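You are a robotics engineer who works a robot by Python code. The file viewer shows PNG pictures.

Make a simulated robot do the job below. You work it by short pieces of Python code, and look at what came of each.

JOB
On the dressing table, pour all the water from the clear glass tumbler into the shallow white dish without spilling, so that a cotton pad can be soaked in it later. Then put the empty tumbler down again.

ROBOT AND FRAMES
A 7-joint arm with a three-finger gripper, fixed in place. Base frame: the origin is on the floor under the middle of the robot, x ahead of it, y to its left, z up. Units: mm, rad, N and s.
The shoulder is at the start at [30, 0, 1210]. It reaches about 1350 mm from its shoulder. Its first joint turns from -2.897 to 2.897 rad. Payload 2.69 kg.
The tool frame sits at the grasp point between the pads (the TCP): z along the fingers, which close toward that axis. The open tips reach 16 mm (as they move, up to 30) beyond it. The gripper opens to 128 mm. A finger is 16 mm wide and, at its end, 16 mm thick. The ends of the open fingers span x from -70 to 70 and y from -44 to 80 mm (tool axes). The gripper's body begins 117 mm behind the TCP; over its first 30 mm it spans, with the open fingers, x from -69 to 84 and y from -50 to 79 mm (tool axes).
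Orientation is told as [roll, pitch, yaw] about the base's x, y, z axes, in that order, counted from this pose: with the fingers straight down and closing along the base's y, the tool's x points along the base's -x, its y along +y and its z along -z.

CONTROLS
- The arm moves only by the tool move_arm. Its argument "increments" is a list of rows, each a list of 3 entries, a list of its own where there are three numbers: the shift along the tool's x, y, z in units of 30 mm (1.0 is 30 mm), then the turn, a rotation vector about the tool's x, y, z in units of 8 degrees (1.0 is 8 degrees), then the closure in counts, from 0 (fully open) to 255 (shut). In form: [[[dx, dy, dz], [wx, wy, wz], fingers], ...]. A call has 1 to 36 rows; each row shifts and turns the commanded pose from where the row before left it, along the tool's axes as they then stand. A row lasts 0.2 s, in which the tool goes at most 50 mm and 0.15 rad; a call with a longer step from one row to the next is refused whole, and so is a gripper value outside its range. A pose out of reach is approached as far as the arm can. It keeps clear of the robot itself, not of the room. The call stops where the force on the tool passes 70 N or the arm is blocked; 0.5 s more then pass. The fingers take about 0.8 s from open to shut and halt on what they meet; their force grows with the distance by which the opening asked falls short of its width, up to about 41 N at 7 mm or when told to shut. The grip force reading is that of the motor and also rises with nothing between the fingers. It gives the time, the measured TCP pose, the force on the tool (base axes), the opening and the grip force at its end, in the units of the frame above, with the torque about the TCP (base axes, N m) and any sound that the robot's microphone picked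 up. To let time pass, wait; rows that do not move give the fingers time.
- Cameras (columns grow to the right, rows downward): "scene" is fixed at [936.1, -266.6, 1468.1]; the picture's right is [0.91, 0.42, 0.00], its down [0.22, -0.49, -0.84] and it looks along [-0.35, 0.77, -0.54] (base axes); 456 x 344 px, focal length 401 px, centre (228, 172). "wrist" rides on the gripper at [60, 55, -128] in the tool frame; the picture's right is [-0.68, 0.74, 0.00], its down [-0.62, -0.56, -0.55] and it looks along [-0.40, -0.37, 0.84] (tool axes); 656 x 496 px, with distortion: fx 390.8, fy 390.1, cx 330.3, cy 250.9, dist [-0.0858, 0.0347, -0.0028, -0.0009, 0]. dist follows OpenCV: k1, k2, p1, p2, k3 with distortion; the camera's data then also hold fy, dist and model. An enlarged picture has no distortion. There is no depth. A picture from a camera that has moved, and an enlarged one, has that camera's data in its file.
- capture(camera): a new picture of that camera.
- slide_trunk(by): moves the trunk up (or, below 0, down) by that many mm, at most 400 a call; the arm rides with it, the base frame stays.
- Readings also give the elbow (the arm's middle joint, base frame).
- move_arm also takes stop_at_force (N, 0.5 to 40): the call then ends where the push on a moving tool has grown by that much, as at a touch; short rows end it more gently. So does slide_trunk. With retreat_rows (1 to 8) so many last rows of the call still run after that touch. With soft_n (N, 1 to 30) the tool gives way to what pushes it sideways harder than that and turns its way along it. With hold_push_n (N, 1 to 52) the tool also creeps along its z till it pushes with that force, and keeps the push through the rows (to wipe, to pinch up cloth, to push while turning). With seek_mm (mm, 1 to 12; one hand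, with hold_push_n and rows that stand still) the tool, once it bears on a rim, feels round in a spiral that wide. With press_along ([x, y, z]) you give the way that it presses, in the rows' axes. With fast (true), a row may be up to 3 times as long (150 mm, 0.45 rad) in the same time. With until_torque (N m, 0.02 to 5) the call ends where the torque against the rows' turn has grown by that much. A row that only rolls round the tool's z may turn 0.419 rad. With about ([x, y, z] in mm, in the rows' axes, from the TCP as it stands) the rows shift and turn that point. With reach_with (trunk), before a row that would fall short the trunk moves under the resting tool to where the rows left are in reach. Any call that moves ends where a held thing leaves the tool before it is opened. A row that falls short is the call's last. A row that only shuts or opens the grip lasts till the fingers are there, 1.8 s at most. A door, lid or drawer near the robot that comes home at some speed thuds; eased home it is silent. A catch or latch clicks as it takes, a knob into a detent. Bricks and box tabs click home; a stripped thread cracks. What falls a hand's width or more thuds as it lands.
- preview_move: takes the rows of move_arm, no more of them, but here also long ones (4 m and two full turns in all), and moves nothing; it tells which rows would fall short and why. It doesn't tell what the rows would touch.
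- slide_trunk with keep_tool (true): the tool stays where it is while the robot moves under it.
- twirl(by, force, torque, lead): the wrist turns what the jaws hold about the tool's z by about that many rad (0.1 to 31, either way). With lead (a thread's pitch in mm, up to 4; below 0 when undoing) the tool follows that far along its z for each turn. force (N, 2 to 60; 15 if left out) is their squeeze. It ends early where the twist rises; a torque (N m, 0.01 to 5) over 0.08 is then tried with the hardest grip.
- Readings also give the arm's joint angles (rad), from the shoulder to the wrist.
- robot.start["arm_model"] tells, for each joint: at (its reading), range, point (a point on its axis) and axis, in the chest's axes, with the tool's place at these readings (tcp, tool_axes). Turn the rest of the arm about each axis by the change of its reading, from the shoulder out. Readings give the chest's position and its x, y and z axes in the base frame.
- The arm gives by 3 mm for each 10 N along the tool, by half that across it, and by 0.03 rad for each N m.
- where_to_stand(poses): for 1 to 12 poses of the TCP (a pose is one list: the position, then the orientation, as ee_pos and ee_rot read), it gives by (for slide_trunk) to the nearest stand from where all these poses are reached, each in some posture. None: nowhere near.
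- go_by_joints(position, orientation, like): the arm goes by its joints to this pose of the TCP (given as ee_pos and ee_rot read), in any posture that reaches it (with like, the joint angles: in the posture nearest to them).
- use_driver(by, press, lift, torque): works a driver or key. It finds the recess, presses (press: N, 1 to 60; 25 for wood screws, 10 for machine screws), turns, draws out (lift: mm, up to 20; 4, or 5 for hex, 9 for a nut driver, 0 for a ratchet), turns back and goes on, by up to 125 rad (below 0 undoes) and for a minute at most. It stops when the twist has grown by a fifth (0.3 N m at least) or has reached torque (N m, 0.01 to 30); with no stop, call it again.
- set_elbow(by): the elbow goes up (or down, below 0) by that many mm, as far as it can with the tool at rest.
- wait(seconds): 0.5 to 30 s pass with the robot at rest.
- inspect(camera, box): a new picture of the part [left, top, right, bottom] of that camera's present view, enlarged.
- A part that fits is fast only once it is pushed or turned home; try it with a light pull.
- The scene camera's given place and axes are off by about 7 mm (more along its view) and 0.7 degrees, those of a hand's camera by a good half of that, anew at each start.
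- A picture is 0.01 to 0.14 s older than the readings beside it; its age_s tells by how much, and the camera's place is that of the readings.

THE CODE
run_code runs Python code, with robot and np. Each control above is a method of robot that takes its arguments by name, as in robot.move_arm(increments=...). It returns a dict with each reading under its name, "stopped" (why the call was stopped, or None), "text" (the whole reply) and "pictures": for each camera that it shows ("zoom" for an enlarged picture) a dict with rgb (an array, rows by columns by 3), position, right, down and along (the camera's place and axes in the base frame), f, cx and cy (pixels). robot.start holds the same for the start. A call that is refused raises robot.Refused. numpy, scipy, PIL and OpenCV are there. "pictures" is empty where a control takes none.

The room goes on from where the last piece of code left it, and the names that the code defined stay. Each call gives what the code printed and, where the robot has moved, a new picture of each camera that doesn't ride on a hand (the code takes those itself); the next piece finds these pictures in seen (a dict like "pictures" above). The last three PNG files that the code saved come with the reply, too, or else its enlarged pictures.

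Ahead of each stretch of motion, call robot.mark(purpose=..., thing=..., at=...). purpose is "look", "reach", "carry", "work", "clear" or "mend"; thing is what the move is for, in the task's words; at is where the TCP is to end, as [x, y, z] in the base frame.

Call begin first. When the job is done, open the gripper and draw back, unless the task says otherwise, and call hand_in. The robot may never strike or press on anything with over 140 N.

Request:
begin()

```text
The code runs in /workdir/runs/start0.
time_s: 0.0
ee_pos: [68.4, 478.9, 1153.7]
ee_rot: [0.001, 0.0, -0.001]
contact_force: [-0.6, -0.1, -0.1]
wrist_torque: [0.01, 0.01, 0.0]
finger_gap: 128.0
grasp_force: 0.0
joint angles: [-1.491, -0.506, 0.972, 1.689, 0.0, 0.988, 1.491]
elbow: [31.0, 28.0, 1678.8]
trunk travel left (down, up): [-157.0, 193.0]
chest position: [0.3, 0.3, 1209.9]
chest axes: [[1.0, 0.0004, 0.0], [-0.0004, 1.0, -0.0001], [0.0, 0.0001, 1.0]]
at 0 s; pictures: scene
```

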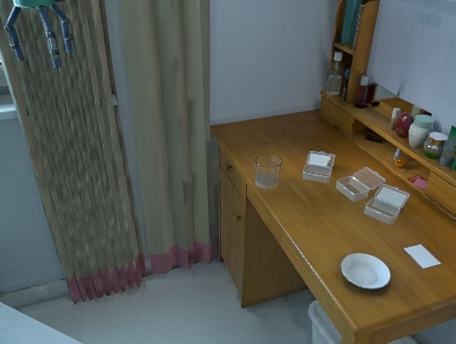

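```python
print(robot.start.keys())
print(robot.start['arm_model'])
from PIL import Image
def save(p,name): Image.fromarray(np.asarray(p['rgb']).astype(np.uint8)).save(name)
def meta(p): return {k:v for k,v in p.items() if k!='rgb'}
s=robot.capture(camera='scene')['pictures']['scene']; print(meta(s))
zg=robot.inspect(camera='scene',box=[238,142,298,198])['pictures']; print(zg.keys()); zg=zg['zoom']; print(meta(zg),zg['rgb'].shape)
zd=robot.inspect(camera='scene',box=[330,243,405,300])['pictures']['zoom']; print(meta(zd))
w=robot.capture(camera='wrist')['pictures']['wrist']; print(meta(w))
save(zg,'zg.png');save(zd,'zd.png');save(w,'w.png')
```

```text
dict_keys(['stopped', 'text', 'time_s', 'ee_pos', 'ee_rot', 'contact_force', 'wrist_torque', 'finger_gap', 'grasp_force', 'joint angles', 'elbow', 'trunk travel left (down, up)', 'chest position', 'chest axes', 'pictures', 'arm_model'])
{'at': [-1.49086, -0.50649, 0.97145, 1.68896, 0.0, 0.98786, 1.49034], 'range': [[-2.86234, 2.86234], [-1.46608, 2.05949], [-0.45379, 1.65806], [0.03491, 2.56563], [-2.86234, 2.86234], [-2.00713, 2.00713], [-3.00197, 3.00197]], 'point': [[30.0, -0.1, -177.7], [30.0, -0.1, 0.3], [19.3, -133.4, 241.3], [32.4, 29.9, 467.5], [45.2, 190.1, 415.4], [68.3, 478.0, 225.0], [68.3, 478.0, 155.0]], 'axis': [[0.0, 0.0001, -1.0], [-0.9968, 0.0799, 0.0], [-0.9968, 0.0799, 0.0], [-0.9968, 0.0799, 0.0], [0.0667, 0.8322, -0.5504], [-0.9968, 0.0799, -0.0001], [0.0, 0.0, -1.0]], 'slides': [False, False, False, False, False, False, False], 'tcp': [68.3, 478.0, -55.0], 'tool_axes': [[-1.0, -0.0004, 0.0], [-0.0004, 1.0, 0.0], [0.0, 0.0, -1.0]]}
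{'position': array([ 936.1, -266.6, 1468.1]), 'right': array([0.9091, 0.4166, 0.    ]), 'down': array([ 0.2248, -0.4905, -0.8419]), 'along': array([-0.3507,  0.7654, -0.5396]), 'f': 400.7, 'cx': 228.0, 'cy': 172.0, 'age_s': 0.05}
dict_keys(['zoom'])
{'position': array([ 936.1, -266.6, 1468.1]), 'right': array([0.9091, 0.4166, 0.    ]), 'down': array([ 0.2248, -0.4905, -0.8419]), 'along': array([-0.3507,  0.7654, -0.5396]), 'f': 2461.2, 'cx': -17.7, 'cy': 184.3, 'age_s': 0.05} (344, 456, 3)
{'position': array([ 936.1, -266.6, 1468.1]), 'right': array([0.9091, 0.4166, 0.    ]), 'down': array([ 0.2248, -0.4905, -0.8419]), 'along': array([-0.3507,  0.7654, -0.5396]), 'f': 2418.0, 'cx': -613.9, 'cy': -428.5, 'age_s': 0.05}
{'position': array([   7.9,  533.7, 1282.3]), 'right': array([6.776e-01, 7.354e-01, 4.000e-04]), 'down': array([ 0.6142, -0.5661,  0.5498]), 'along': array([ 0.4045, -0.3723, -0.8352]), 'f': 390.8, 'cx': 330.3, 'cy': 250.9, 'fy': 390.1, 'dist': array([-0.0858,  0.0347, -0.0028, -0.0009,  0.    ]), 'model': 'radial', 'age_s': 0.025}
at 0 s; pictures: zg.png, zd.png, w.png
```

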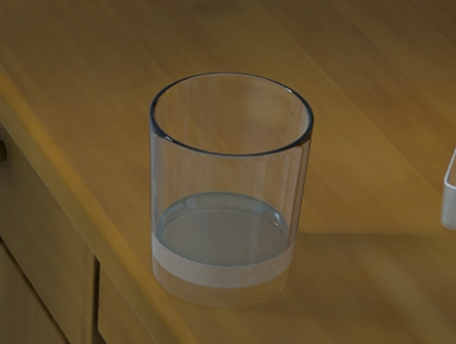

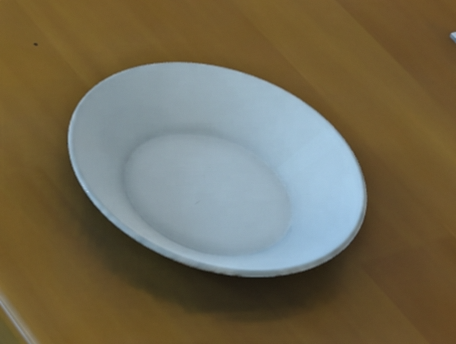

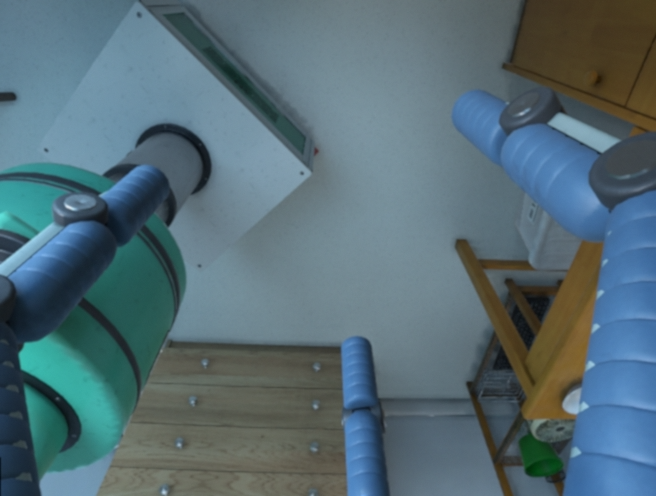

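```python
z1=robot.inspect(camera='scene',box=[190,110,342,225])['pictures']['zoom']
z2=robot.inspect(camera='scene',box=[190,220,342,335])['pictures']['zoom']
z3=robot.inspect(camera='scene',box=[0,0,114,86])['pictures']['zoom']
z4=robot.inspect(camera='scene',box=[304,229,456,344])['pictures']['zoom']
def up(p,k=2): return Image.fromarray(np.asarray(p['rgb']).astype(np.uint8)).resize((p['rgb'].shape[1]*k,p['rgb'].shape[0]*k),Image.LANCZOS)
im=Image.new('RGB',(1824,1376))
for i,z in enumerate([z1,z2,z3,z4]): im.paste(up(z),((i%2)*912,(i//2)*688)); print(meta(z))
im.save('m.png'); up(s,3).save('s.png'); up(w,2).save('w.png')
```

```text
{'position': array([ 936.1, -266.6, 1468.1]), 'right': array([0.9091, 0.4166, 0.    ]), 'down': array([ 0.2248, -0.4905, -0.8419]), 'along': array([-0.3507,  0.7654, -0.5396]), 'f': 1198.5, 'cx': 114.3, 'cy': 185.5, 'age_s': 0.05}
{'position': array([ 936.1, -266.6, 1468.1]), 'right': array([0.9091, 0.4166, 0.    ]), 'down': array([ 0.2248, -0.4905, -0.8419]), 'along': array([-0.3507,  0.7654, -0.5396]), 'f': 1198.5, 'cx': 114.3, 'cy': -143.6, 'age_s': 0.05}
{'position': array([ 936.1, -266.6, 1468.1]), 'right': array([0.9091, 0.4166, 0.    ]), 'down': array([ 0.2248, -0.4905, -0.8419]), 'along': array([-0.3507,  0.7654, -0.5396]), 'f': 1602.7, 'cx': 912.0, 'cy': 688.0, 'age_s': 0.05}
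{'position': array([ 936.1, -266.6, 1468.1]), 'right': array([0.9091, 0.4166, 0.    ]), 'down': array([ 0.2248, -0.4905, -0.8419]), 'along': array([-0.3507,  0.7654, -0.5396]), 'f': 1198.5, 'cx': -226.0, 'cy': -170.5, 'age_s': 0.05}
at 0 s; pictures: m.png, s.png, w.png
```

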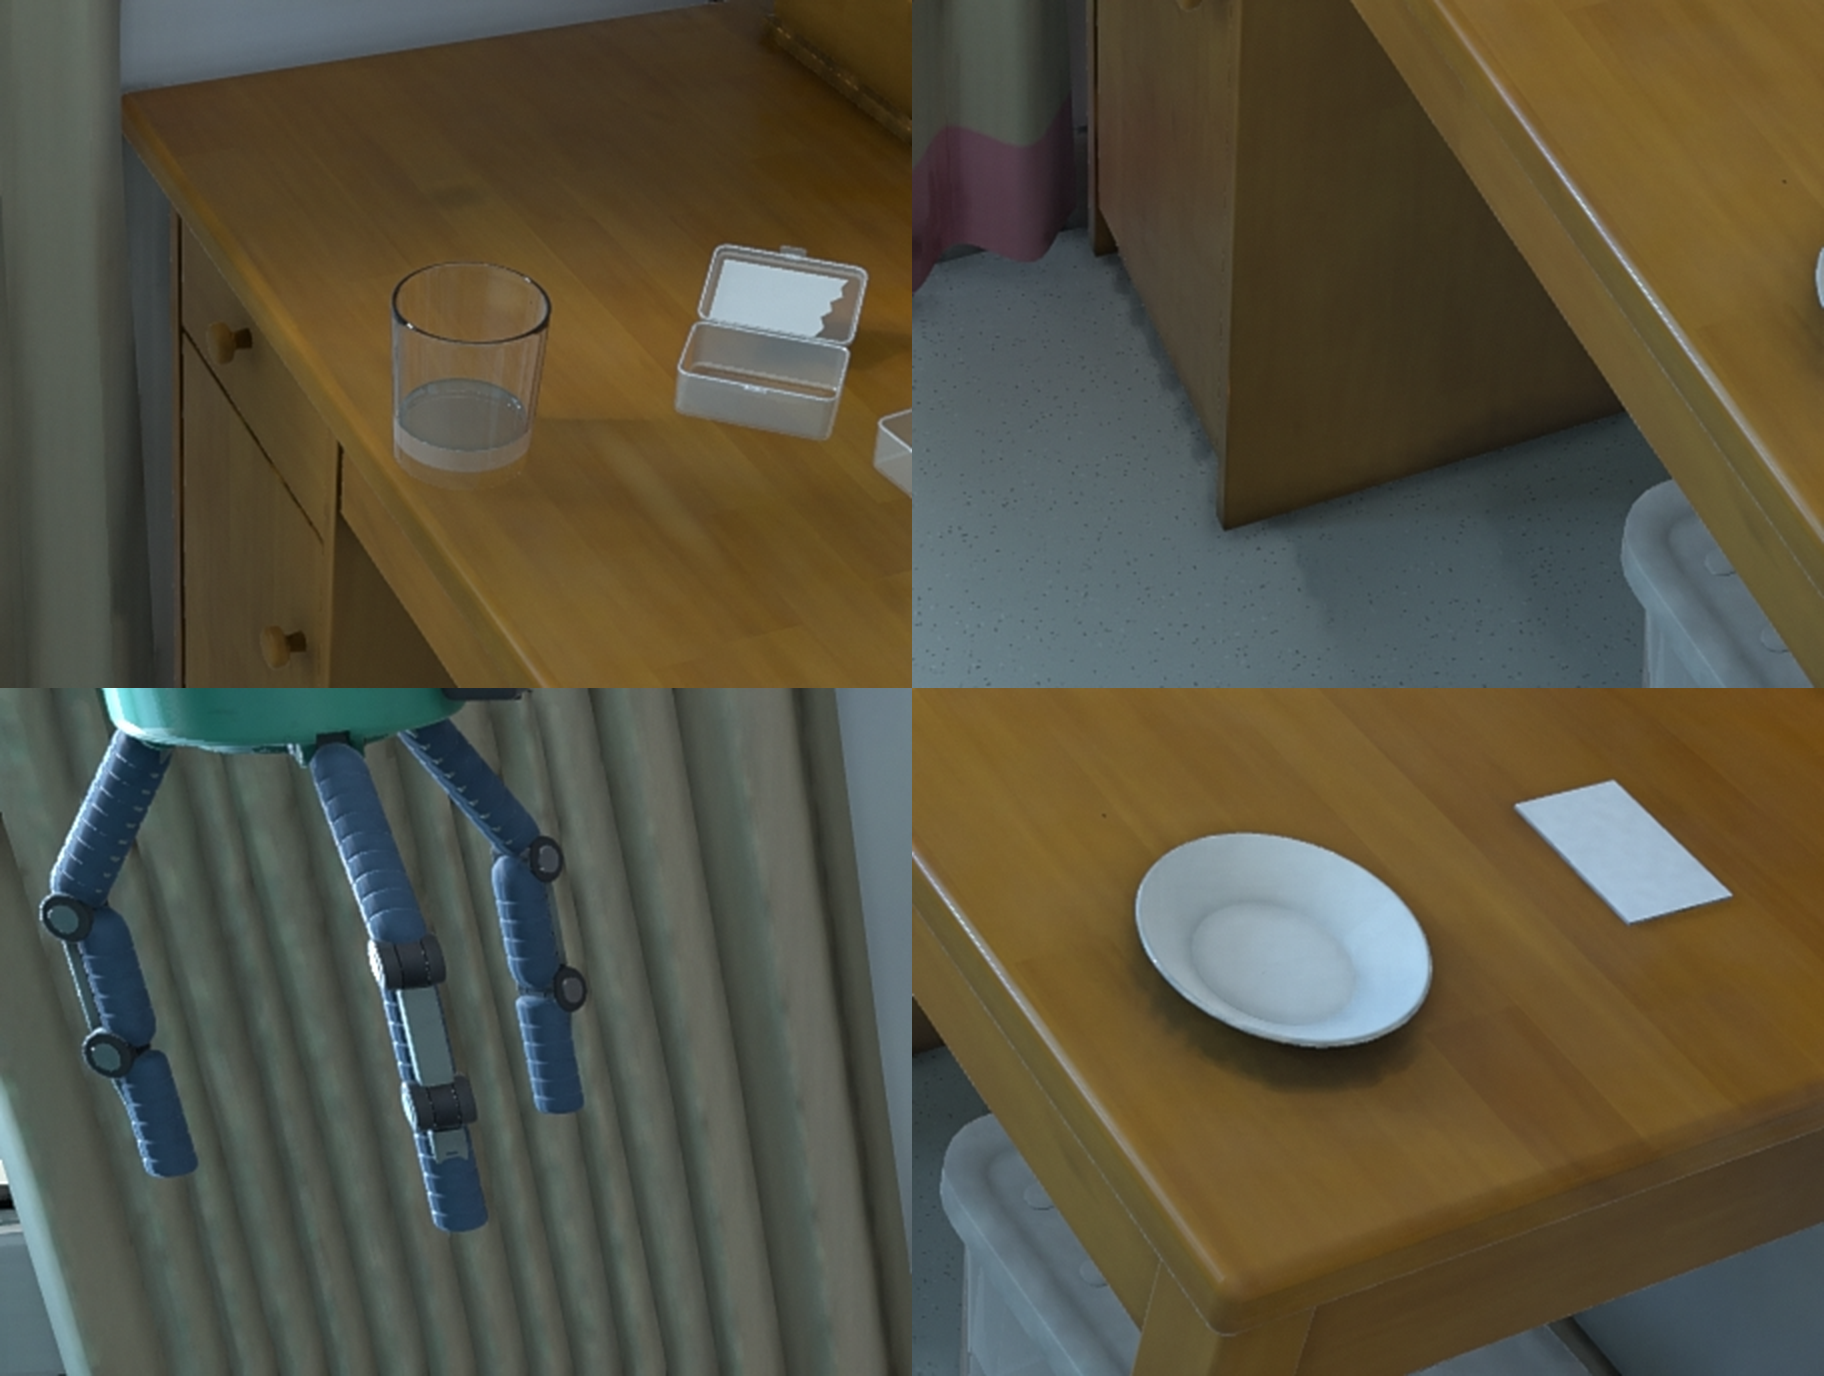

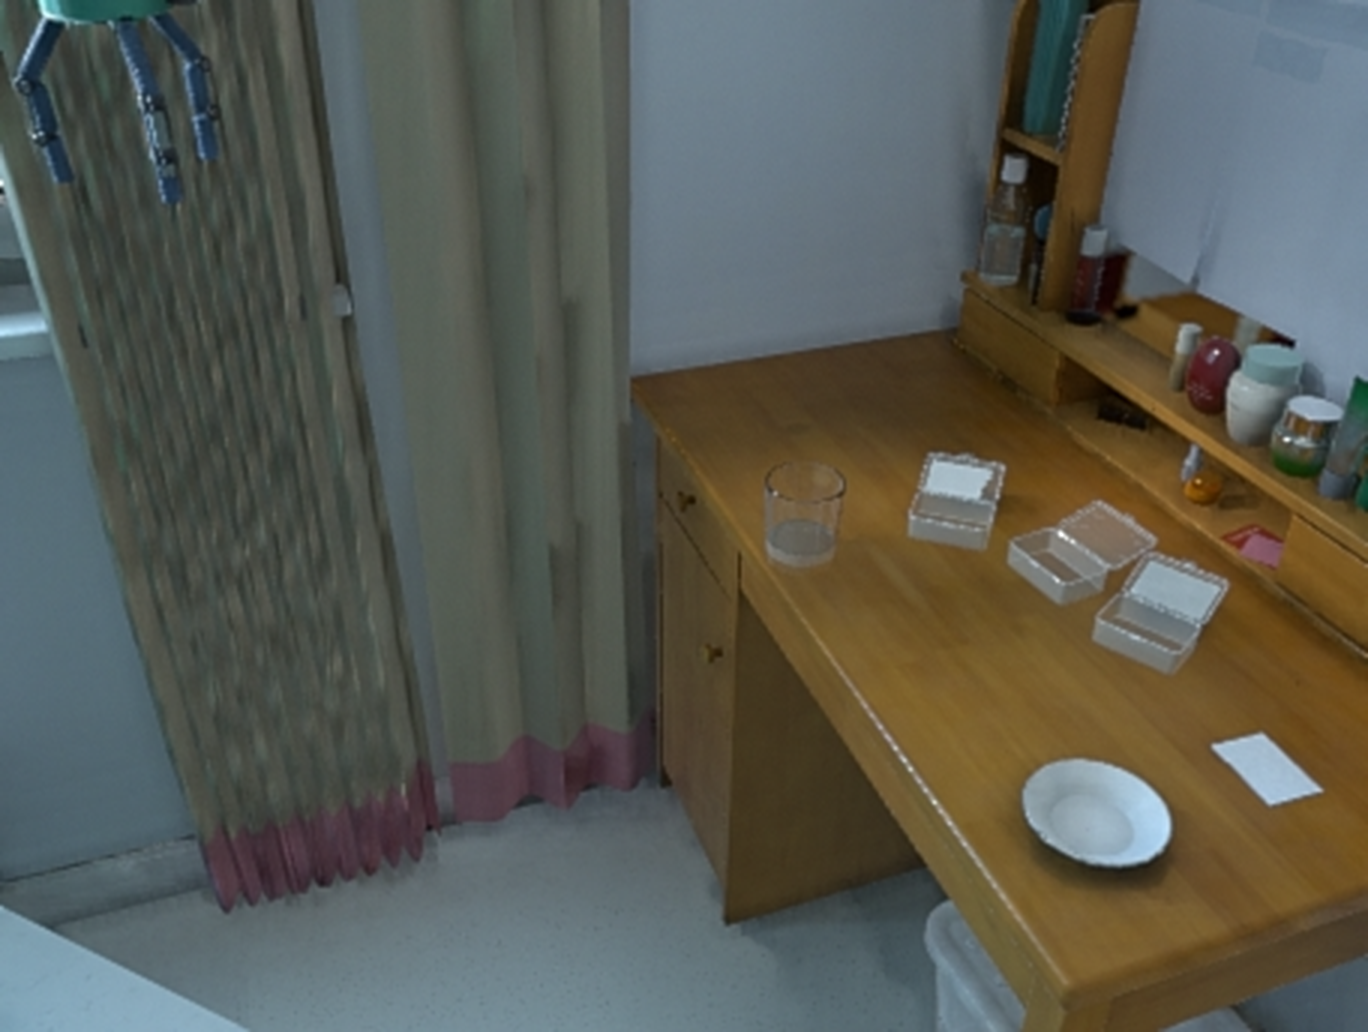

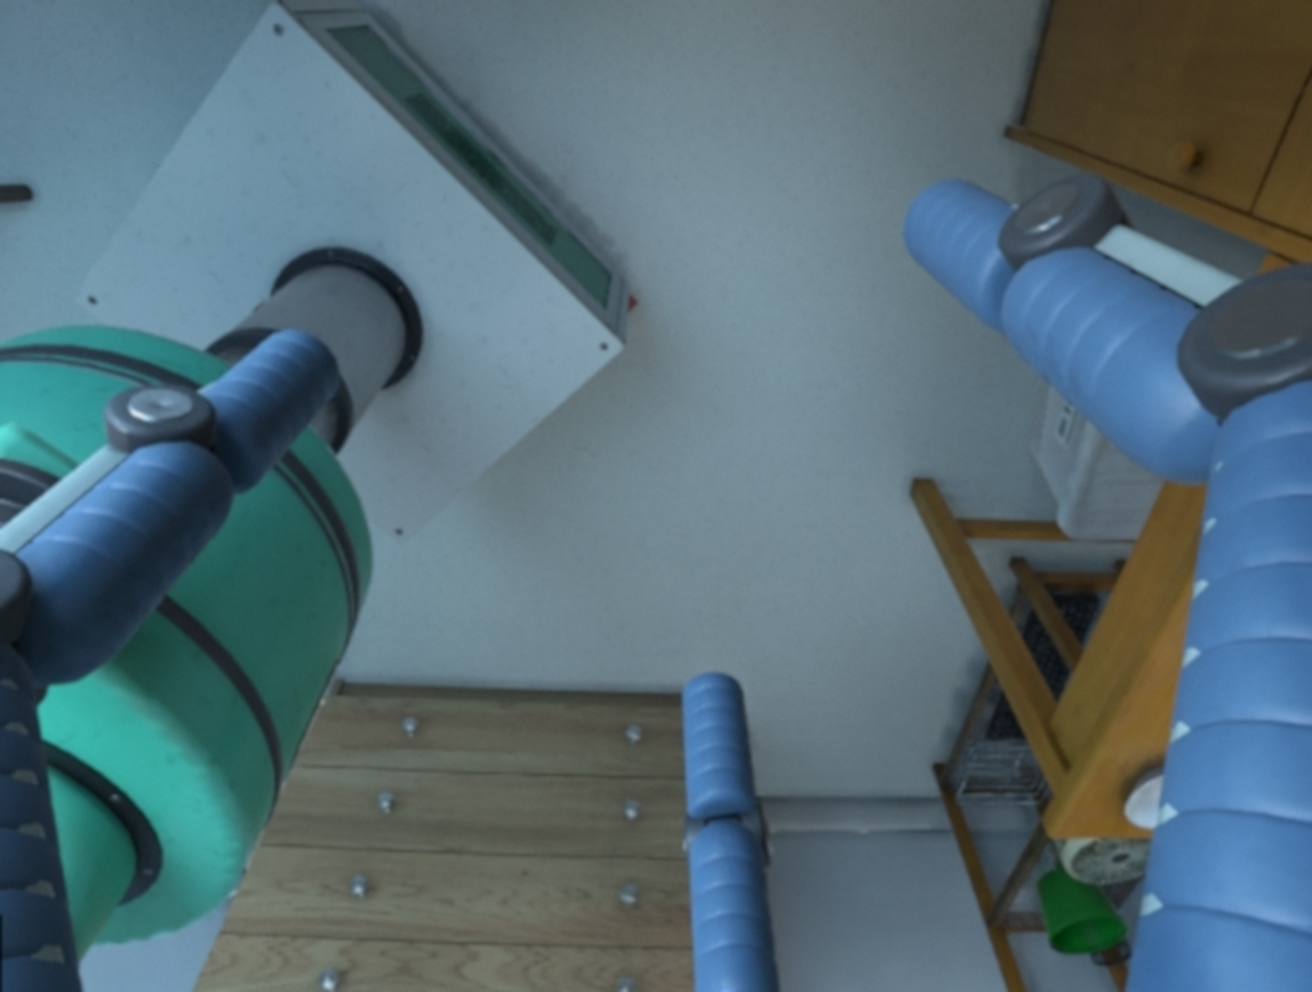

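```python
import cv2
from scipy.spatial.transform import Rotation as Rot
from scipy.optimize import least_squares
np.set_printoptions(precision=3,suppress=True)
def ray(p,u,v):
    if 'dist' in p and p['dist'] is not None:
        K=np.array([[p['f'],0,p['cx']],[0,p.get('fy',p['f']),p['cy']],[0,0,1.]])
        x,y=cv2.undistortPoints(np.array([[[u,v]]],float),K,np.array(p['dist'],float))[0,0]
    else: x,y=(u-p['cx'])/p['f'],(v-p['cy'])/p['f']
    d=p['right']*x+p['down']*y+p['along']; return np.array(p['position'],float),d/np.linalg.norm(d)
def atz(p,u,v,z):
    o,d=ray(p,u,v); return o+d*(z-o[2])/d[2]
def tri(*rs):
    A=np.zeros((3,3));b=np.zeros(3)
    for o,d in rs:
        M=np.eye(3)-np.outer(d,d);A+=M;b+=M@o
    X=np.linalg.solve(A,b); return X,[round(float(np.linalg.norm(np.cross(X-o,d))),1) for o,d in rs]
def proj(p,X):
    X=np.atleast_2d(X)-p['position']; z=X@p['along']; x=X@p['right']/z; y=X@p['down']/z
    if 'dist' in p and p['dist'] is not None:
        k1,k2,p1,p2,k3=p['dist']; r2=x*x+y*y; c=1+k1*r2+k2*r2**2+k3*r2**3
        x,y=x*c+2*p1*x*y+p2*(r2+2*x*x), y*c+p1*(r2+2*y*y)+2*p2*x*y
    return np.c_[x*p['f']+p['cx'],y*p.get('fy',p['f'])+p['cy']]
print('corner',tri(ray(z4,(1220-912)/2,(1295-688)/2),ray(w,1050/2,836/2)))
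print('cab floor', atz(z2,(1226-912)/2,530/2,0), atz(w,1006/2,133/2,0), tri(ray(z2,(1226-912)/2,530/2),ray(w,1006/2,133/2)))
print('leg',atz(w,912/2,485/2,0))
zw=robot.inspect(camera='wrist',box=[490,350,610,440])['pictures']['zoom']; print(meta(zw)); save(zw,'zw.png')
for H in (720,750,780):
    print(H,'corner',atz(z4,(1220-912)/2,(1290-688)/2,H),'far corner',atz(z1,124/2,96/2,H),'glass',atz(zg,221,262,H),'dish',atz(zd,207,195,H+4))
```

```text
corner (array([955.628, 312.567, 742.858]), [4.9, 4.9])
cab floor [506.889 822.13    0.   ] [490.714 810.349   0.   ] (array([500.272, 819.406,  -8.447]), [8.9, 8.9])
leg [933.624 349.924  -0.   ]
{'position': array([   7.9,  533.7, 1282.3]), 'right': array([0.678, 0.735, 0.   ]), 'down': array([ 0.614, -0.566,  0.55 ]), 'along': array([ 0.405, -0.372, -0.835]), 'f': 1941.1, 'cx': -810.6, 'cy': -500.1, 'age_s': 0.025}
720 corner [958.419 338.644 720.   ] far corner [ 233.34  1090.235  720.   ] glass [598.592 777.66  720.   ] dish [951.737 500.77  724.   ]
750 corner [957.524 314.372 750.   ] far corner [ 261.522 1035.824  750.   ] glass [612.126 735.783 750.   ] dish [951.107 469.832 754.   ]
780 corner [956.629 290.101 780.   ] far corner [289.704 981.413 780.   ] glass [625.661 693.907 780.   ] dish [950.476 438.894 784.   ]
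at 0 s; pictures: zw.png
```

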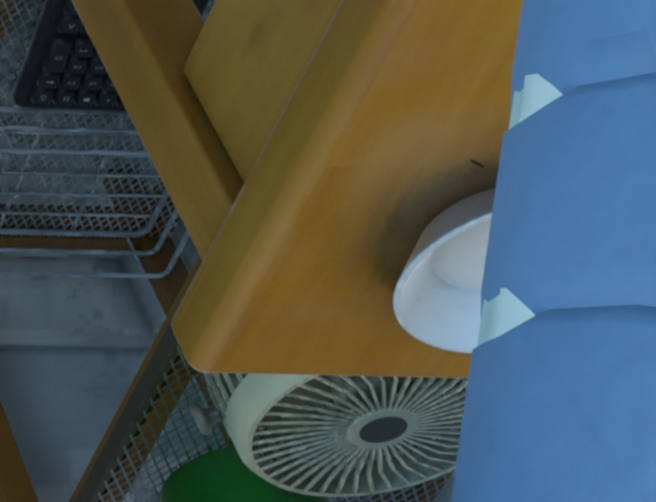

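```python
print('speck',tri(ray(zd,35.5,44),ray(zw,477,163)))
print('corner bottom',tri(ray(z4,(1222-912)/2,(1336-688)/2),ray(zw,172,325)))
up(zg,3).save('zg.png'); up(zd,3).save('zd.png')
```

```text
speck (array([868.086, 481.481, 774.143]), [16.5, 16.5])
corner bottom (array([958.915, 312.003, 720.858]), [6.6, 6.6])
at 0 s; pictures: zg.png, zd.png
```

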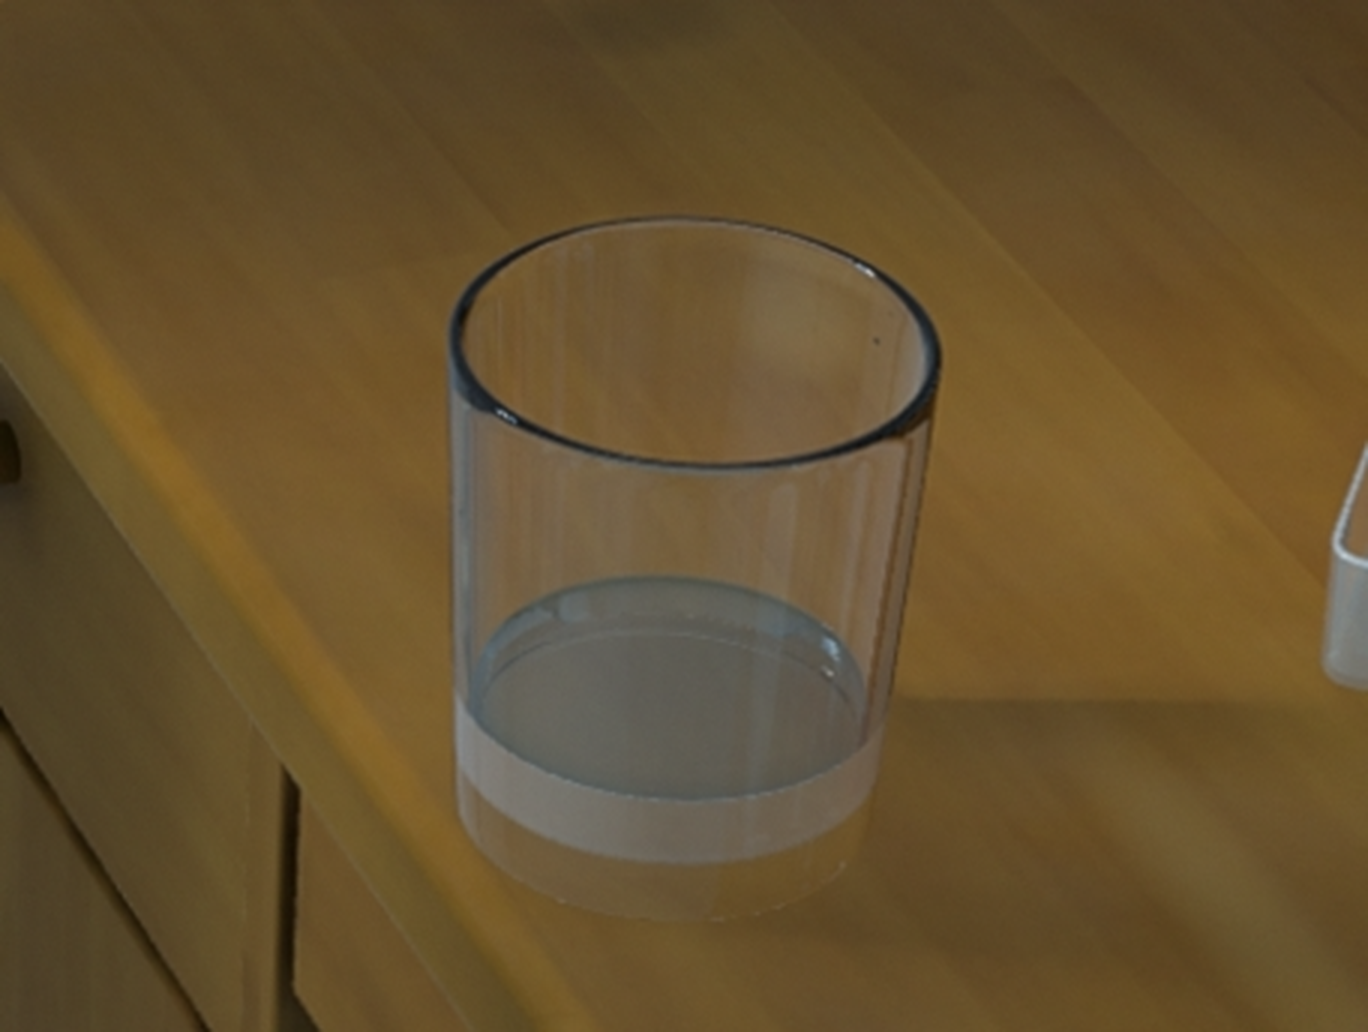

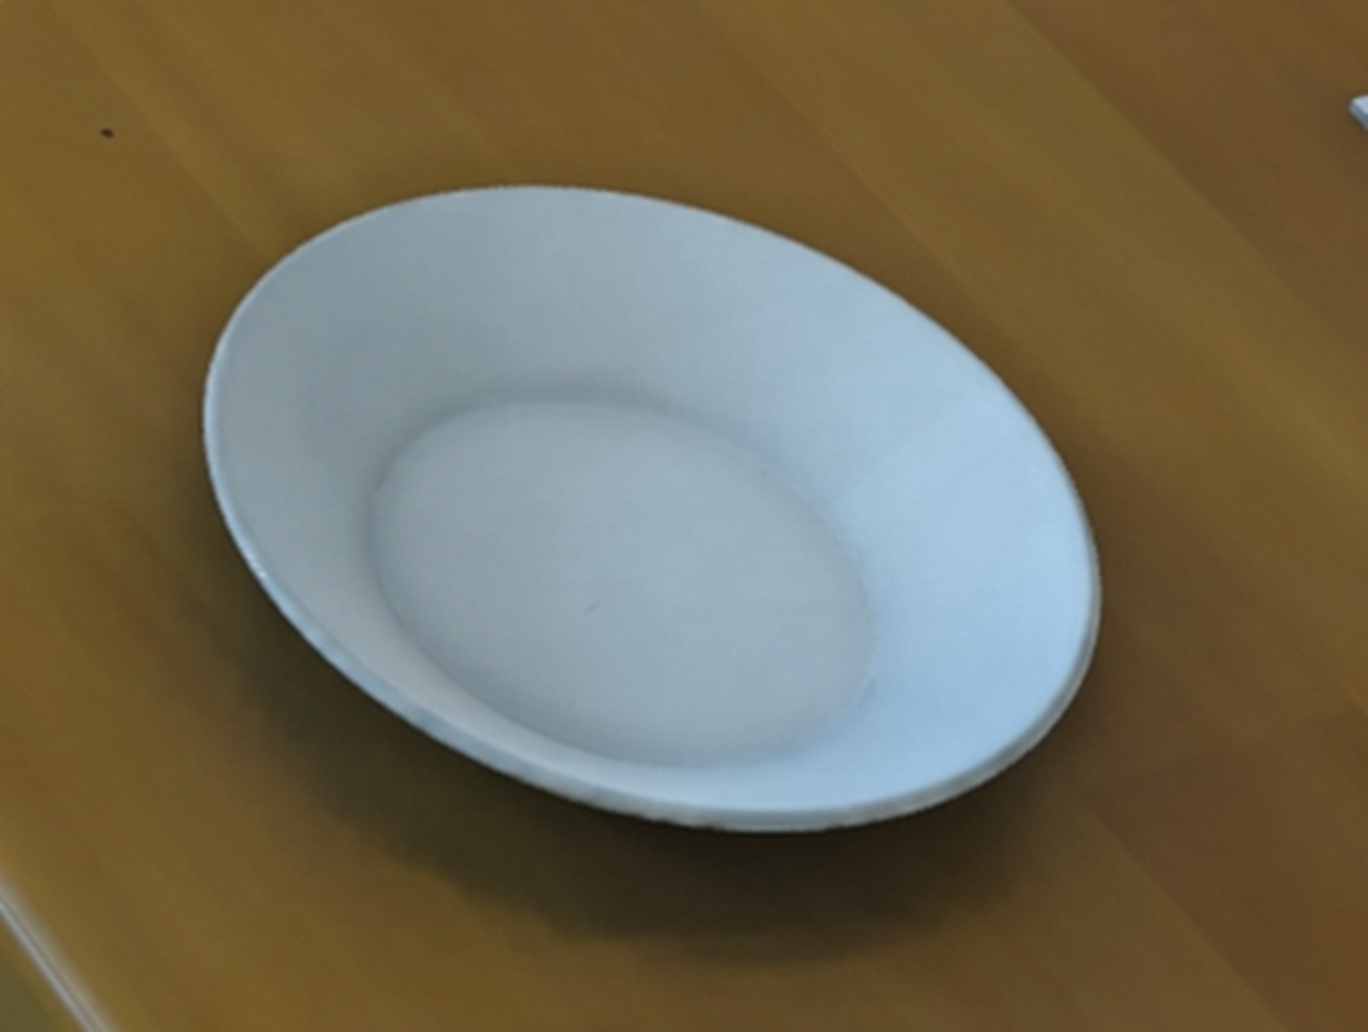

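```python
def circ_res(p,pts,c,r):
    return [np.linalg.norm(atz(p,u,v,c[2])[:2]-c[:2])-r for u,v in pts]
g_rim=np.array([(449,340),(470,287),(540,238),(620,218),(690,215),(780,227),(860,260),(920,309),(942,360),(925,405),(870,442),(790,465),(710,470),(620,460),(540,435),(475,395)])/3
g_bot=np.array([(460,820),(490,865),(550,897),(620,915),(690,920),(770,910),(830,880),(862,840)])/3
g_wat=np.array([(470,700),(500,745),(580,785),(690,799),(790,783),(850,745),(866,705),(830,630),(750,588),(660,575),(560,592),(495,640)])/3
d_rim=np.array([(204,420),(225,325),(300,245),(400,203),(530,185),(680,203),(830,258),(960,345),(1050,450),(1098,570),(1085,660),(1020,745),(900,803),(770,818),(620,798),(480,745),(350,665),(255,555)])/3
d_bot=np.array([(372,530),(395,455),(460,412),(550,400),(660,412),(770,467),(845,550),(875,640),(850,710),(780,755),(690,765),(570,740),(460,680),(395,600)])/3
H=748
def f(x): return circ_res(zg,g_rim,np.array([x[0],x[1],H+x[2]]),x[3])+circ_res(zg,g_bot,np.array([x[0],x[1],H]),x[4])+circ_res(zg,g_wat,np.array([x[0],x[1],H+x[5]]),x[6])
r=least_squares(f,[612,735,90,40,36,25,34]);print(r.x,np.std(r.fun))
def f(x): return circ_res(zd,d_rim,np.array([x[0],x[1],H+x[2]]),x[3])+circ_res(zd,d_bot,np.array([x[0],x[1],H+4]),x[4])
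r=least_squares(f,[950,470,25,60,36]);print(r.x,np.std(r.fun))
for n,(u,v) in dict(box1a=(910,540),box1b=(988,549),box2a=(1010,570),box2b=(1062,603),box3a=(1095,640),box3b=(1172,672),pad=(1212,745),pad2=(1270,805),backfar=(958,345),backnear=(1365,670),edge1=(830,655),edge2=(940,810)).items(): print(n,atz(s,u/3,v/3,H))
```

```text
[612.795 734.265  92.365  40.631  35.473  23.708  34.015] 0.5970145611630353
[951.044 473.594  20.577  54.996  31.636] 0.36615916205881355
box1a [709.232 812.666 748.   ]
box1b [789.414 830.469 748.   ]
box2a [818.797 801.348 748.   ]
box2b [877.866 765.71  748.   ]
box3a [916.917 718.8   748.   ]
box3b [988.846 699.889 748.   ]
pad [1030.157  612.915  748.   ]
pad2 [1078.288  558.854  748.   ]
backfar [ 635.149 1328.745  748.   ]
backnear [1150.879  777.278  748.   ]
edge1 [693.833 591.801 748.   ]
edge2 [837.462 442.538 748.   ]
at 0 s; pictures: none, as the robot has not moved
```

```python
R0=np.diag([-1.,1,-1])
def R_of(rot): return Rot.from_euler('xyz',rot).as_matrix()@R0
def rot_of(R): return Rot.from_matrix(R@R0.T).as_euler('xyz')
def Rz(d): return Rot.from_euler('z',d,degrees=True).as_matrix()
last=robot.start
def cur(): return np.array(last['ee_pos'],float),R_of(last['ee_rot'])
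def rows_for(poses,g,start=None):
    p,R=start if start is not None else cur(); rows=[]
    for i,(q,Q) in enumerate(poses):
        gi=g[i] if hasattr(g,'__len__') else g
        rows.append([(R.T@(q-p)/30).tolist(),(np.degrees(Rot.from_matrix(R.T@Q).as_rotvec())/8).tolist(),int(gi)]); p,R=q,Q
    return rows
def ease(n): return (1-np.cos(np.pi*np.arange(1,n+1)/n))/2
def slerp(A,B,t): return A@Rot.from_rotvec(t*Rot.from_matrix(A.T@B).as_rotvec()).as_matrix()
def bez(P,ts):
    from math import comb
    P=np.array(P,float);n=len(P)-1;u=np.linspace(0,1,500)
    C=sum(comb(n,k)*(u**k*(1-u)**(n-k))[:,None]*P[k] for k in range(n+1))
    L=np.r_[0,np.cumsum(np.linalg.norm(np.diff(C,axis=0),axis=1))];L/=L[-1]
    return [np.array([np.interp(t,L,C[:,j]) for j in range(3)]) for t in ts]
def steps(rows): return max(np.linalg.norm(r[0])*30 for r in rows),max(np.linalg.norm(r[1])*8 for r in rows)
def go(rows,**k):
    global last
    last=robot.move_arm(increments=rows,**k); print(last['text']); return last
def Rpour(az,tilt):
    ax=np.array([np.sin(np.radians(az)),-np.cos(np.radians(az)),0])
    return Rot.from_rotvec(ax*np.radians(tilt)).as_matrix()@Rz(az-90)@R0
print(Rpour(35,90))
# check the whole plan first
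Rg=Rz(-20)@R0
lipT=np.array([0,-40.6,-30]); D=np.array([951,474,H+55.])
plan=[(np.array([613,734,905.]),Rg),(np.array([613,734,810.]),Rg),(np.array([640,710,880.]),Rg)]+[(D+[0,0,dz]-Rpour(38,t)@lipT,Rpour(38,t)) for t,dz in ((45,45),(70,0),(90,0),(105,5))]
print(robot.preview_move(increments=rows_for(plan,0))['text'])
p,R=cur(); ts=ease(23)
P=bez([p,[400,634,1100],[590,724,1000],[613,734,905]],ts)
rows=rows_for([(q,slerp(R,Rg,t)) for q,t in zip(P,ts)],0); print(steps(rows))
pv=robot.preview_move(increments=rows); print(pv['text'])
```

```text
[[-0.574  0.     0.819]
 [ 0.819  0.     0.574]
 [ 0.     1.    -0.   ]]
every row is in reach
(np.float64(45.86206463581916), np.float64(1.3609438249484116))
every row is in reach
at 0 s; pictures: scene
```

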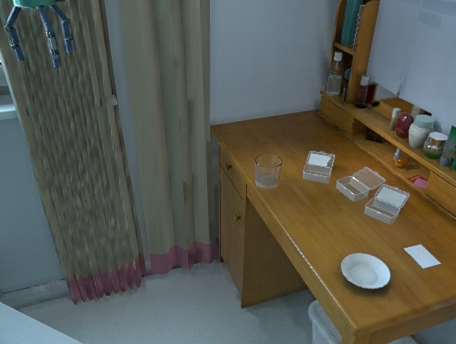

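```python
robot.mark(purpose='reach',thing='clear glass tumbler',at=[613,734,810])
go(rows)
w1=robot.capture(camera='wrist')['pictures']['wrist']; up(w1,2).save('w1.png')
print(proj(w1,[[613,734,840],[613,734,748],[951,474,769]]))
```

```text
time_s: 5.2
ee_pos: [613.5, 734.4, 906.2]
ee_rot: [-0.004, 0.0, -0.346]
contact_force: [-0.5, -0.8, 1.2]
wrist_torque: [-0.03, 0.02, 0.01]
finger_gap: 128.0
grasp_force: 0.0
joint angles: [-0.899, 0.784, 0.648, 0.656, 0.0, 1.058, 1.246]
elbow: [326.0, 372.1, 1398.8]
joints allow a turn about the tool's z of: [1.745, -4.189]
trunk travel left (down, up): [-157.0, 193.0]
chest position: [0.5, 0.4, 1209.9]
chest axes: [[1.0, 0.0004, -0.0001], [-0.0004, 1.0, -0.0002], [0.0001, 0.0002, 1.0]]
[[330.407 179.108]
 [330.805 129.487]
 [471.802 444.491]]
at 5 s; pictures: scene, w1.png
```

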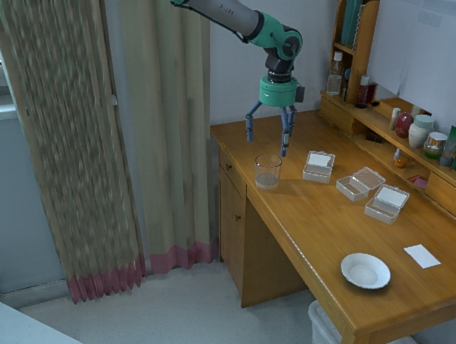

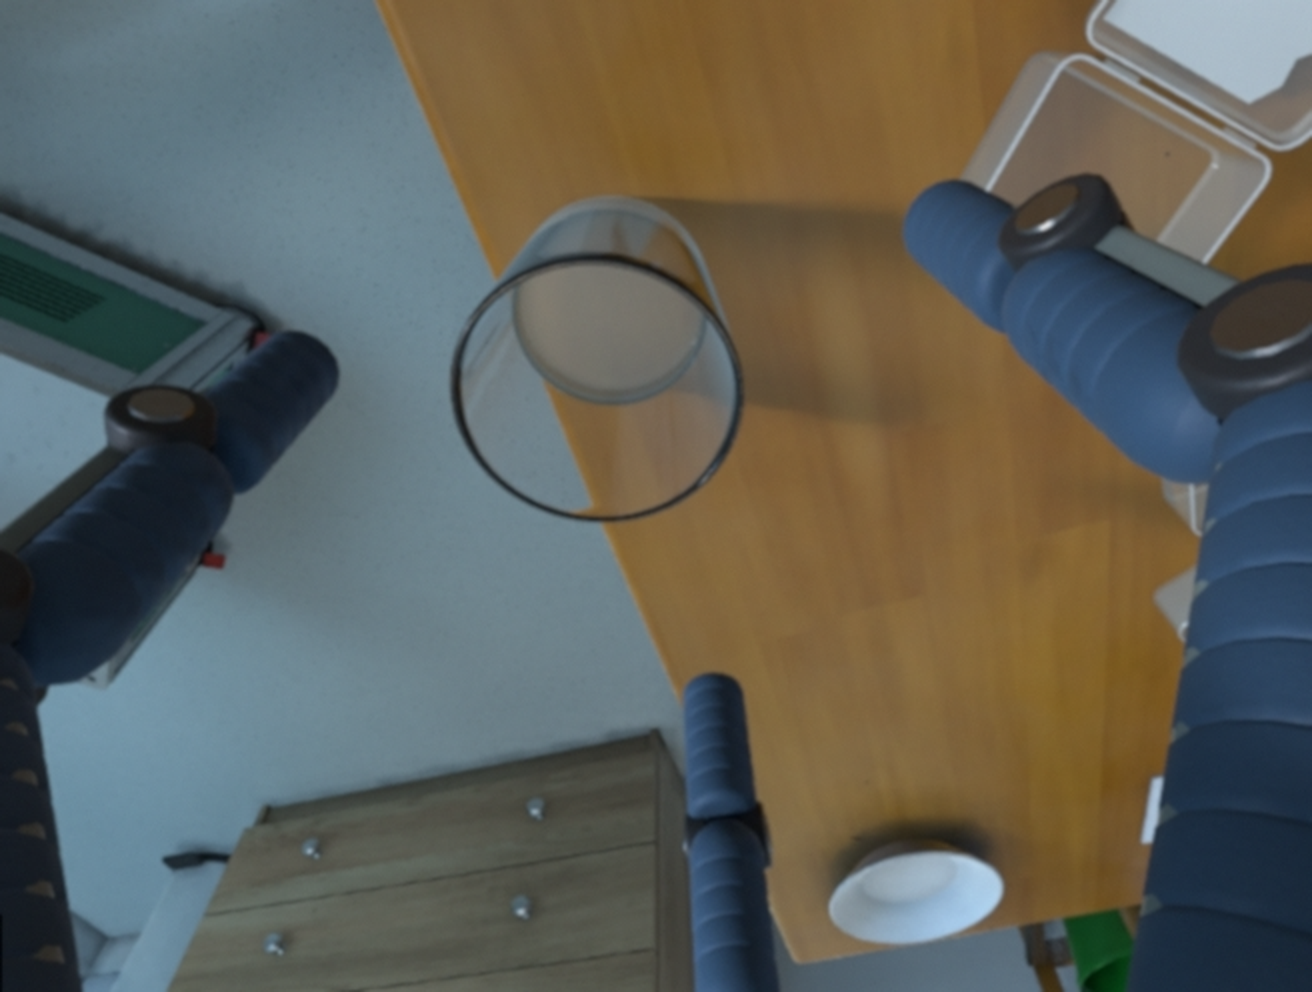

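```python
wg=robot.inspect(camera='wrist',box=[180,88,420,270])['pictures']['zoom']
wd=robot.inspect(camera='wrist',box=[380,390,520,496])['pictures']['zoom']
sg=robot.inspect(camera='scene',box=[205,95,340,197])['pictures']['zoom']
up(wg,2).save('wg.png');up(wd,2).save('wd.png');up(sg,3).save('sg.png'); print(meta(wg),meta(wd),meta(sg))
```

```text
{'position': array([ 575.5,  807.1, 1033.8]), 'right': array([ 0.886,  0.463, -0.004]), 'down': array([ 0.389, -0.739,  0.551]), 'along': array([ 0.252, -0.489, -0.835]), 'f': 1047.1, 'cx': 411.3, 'cy': 447.4, 'age_s': 0.028} {'position': array([ 575.5,  807.1, 1033.8]), 'right': array([ 0.886,  0.463, -0.004]), 'down': array([ 0.389, -0.739,  0.551]), 'along': array([ 0.252, -0.489, -0.835]), 'f': 1674.0, 'cx': -207.3, 'cy': -606.5, 'age_s': 0.028} {'position': array([ 936.1, -266.6, 1468.1]), 'right': array([0.909, 0.417, 0.   ]), 'down': array([ 0.225, -0.49 , -0.842]), 'along': array([-0.351,  0.765, -0.54 ]), 'f': 1351.3, 'cx': 77.9, 'cy': 259.7, 'age_s': 0.053}
at 5 s; pictures: wg.png, wd.png, sg.png
```

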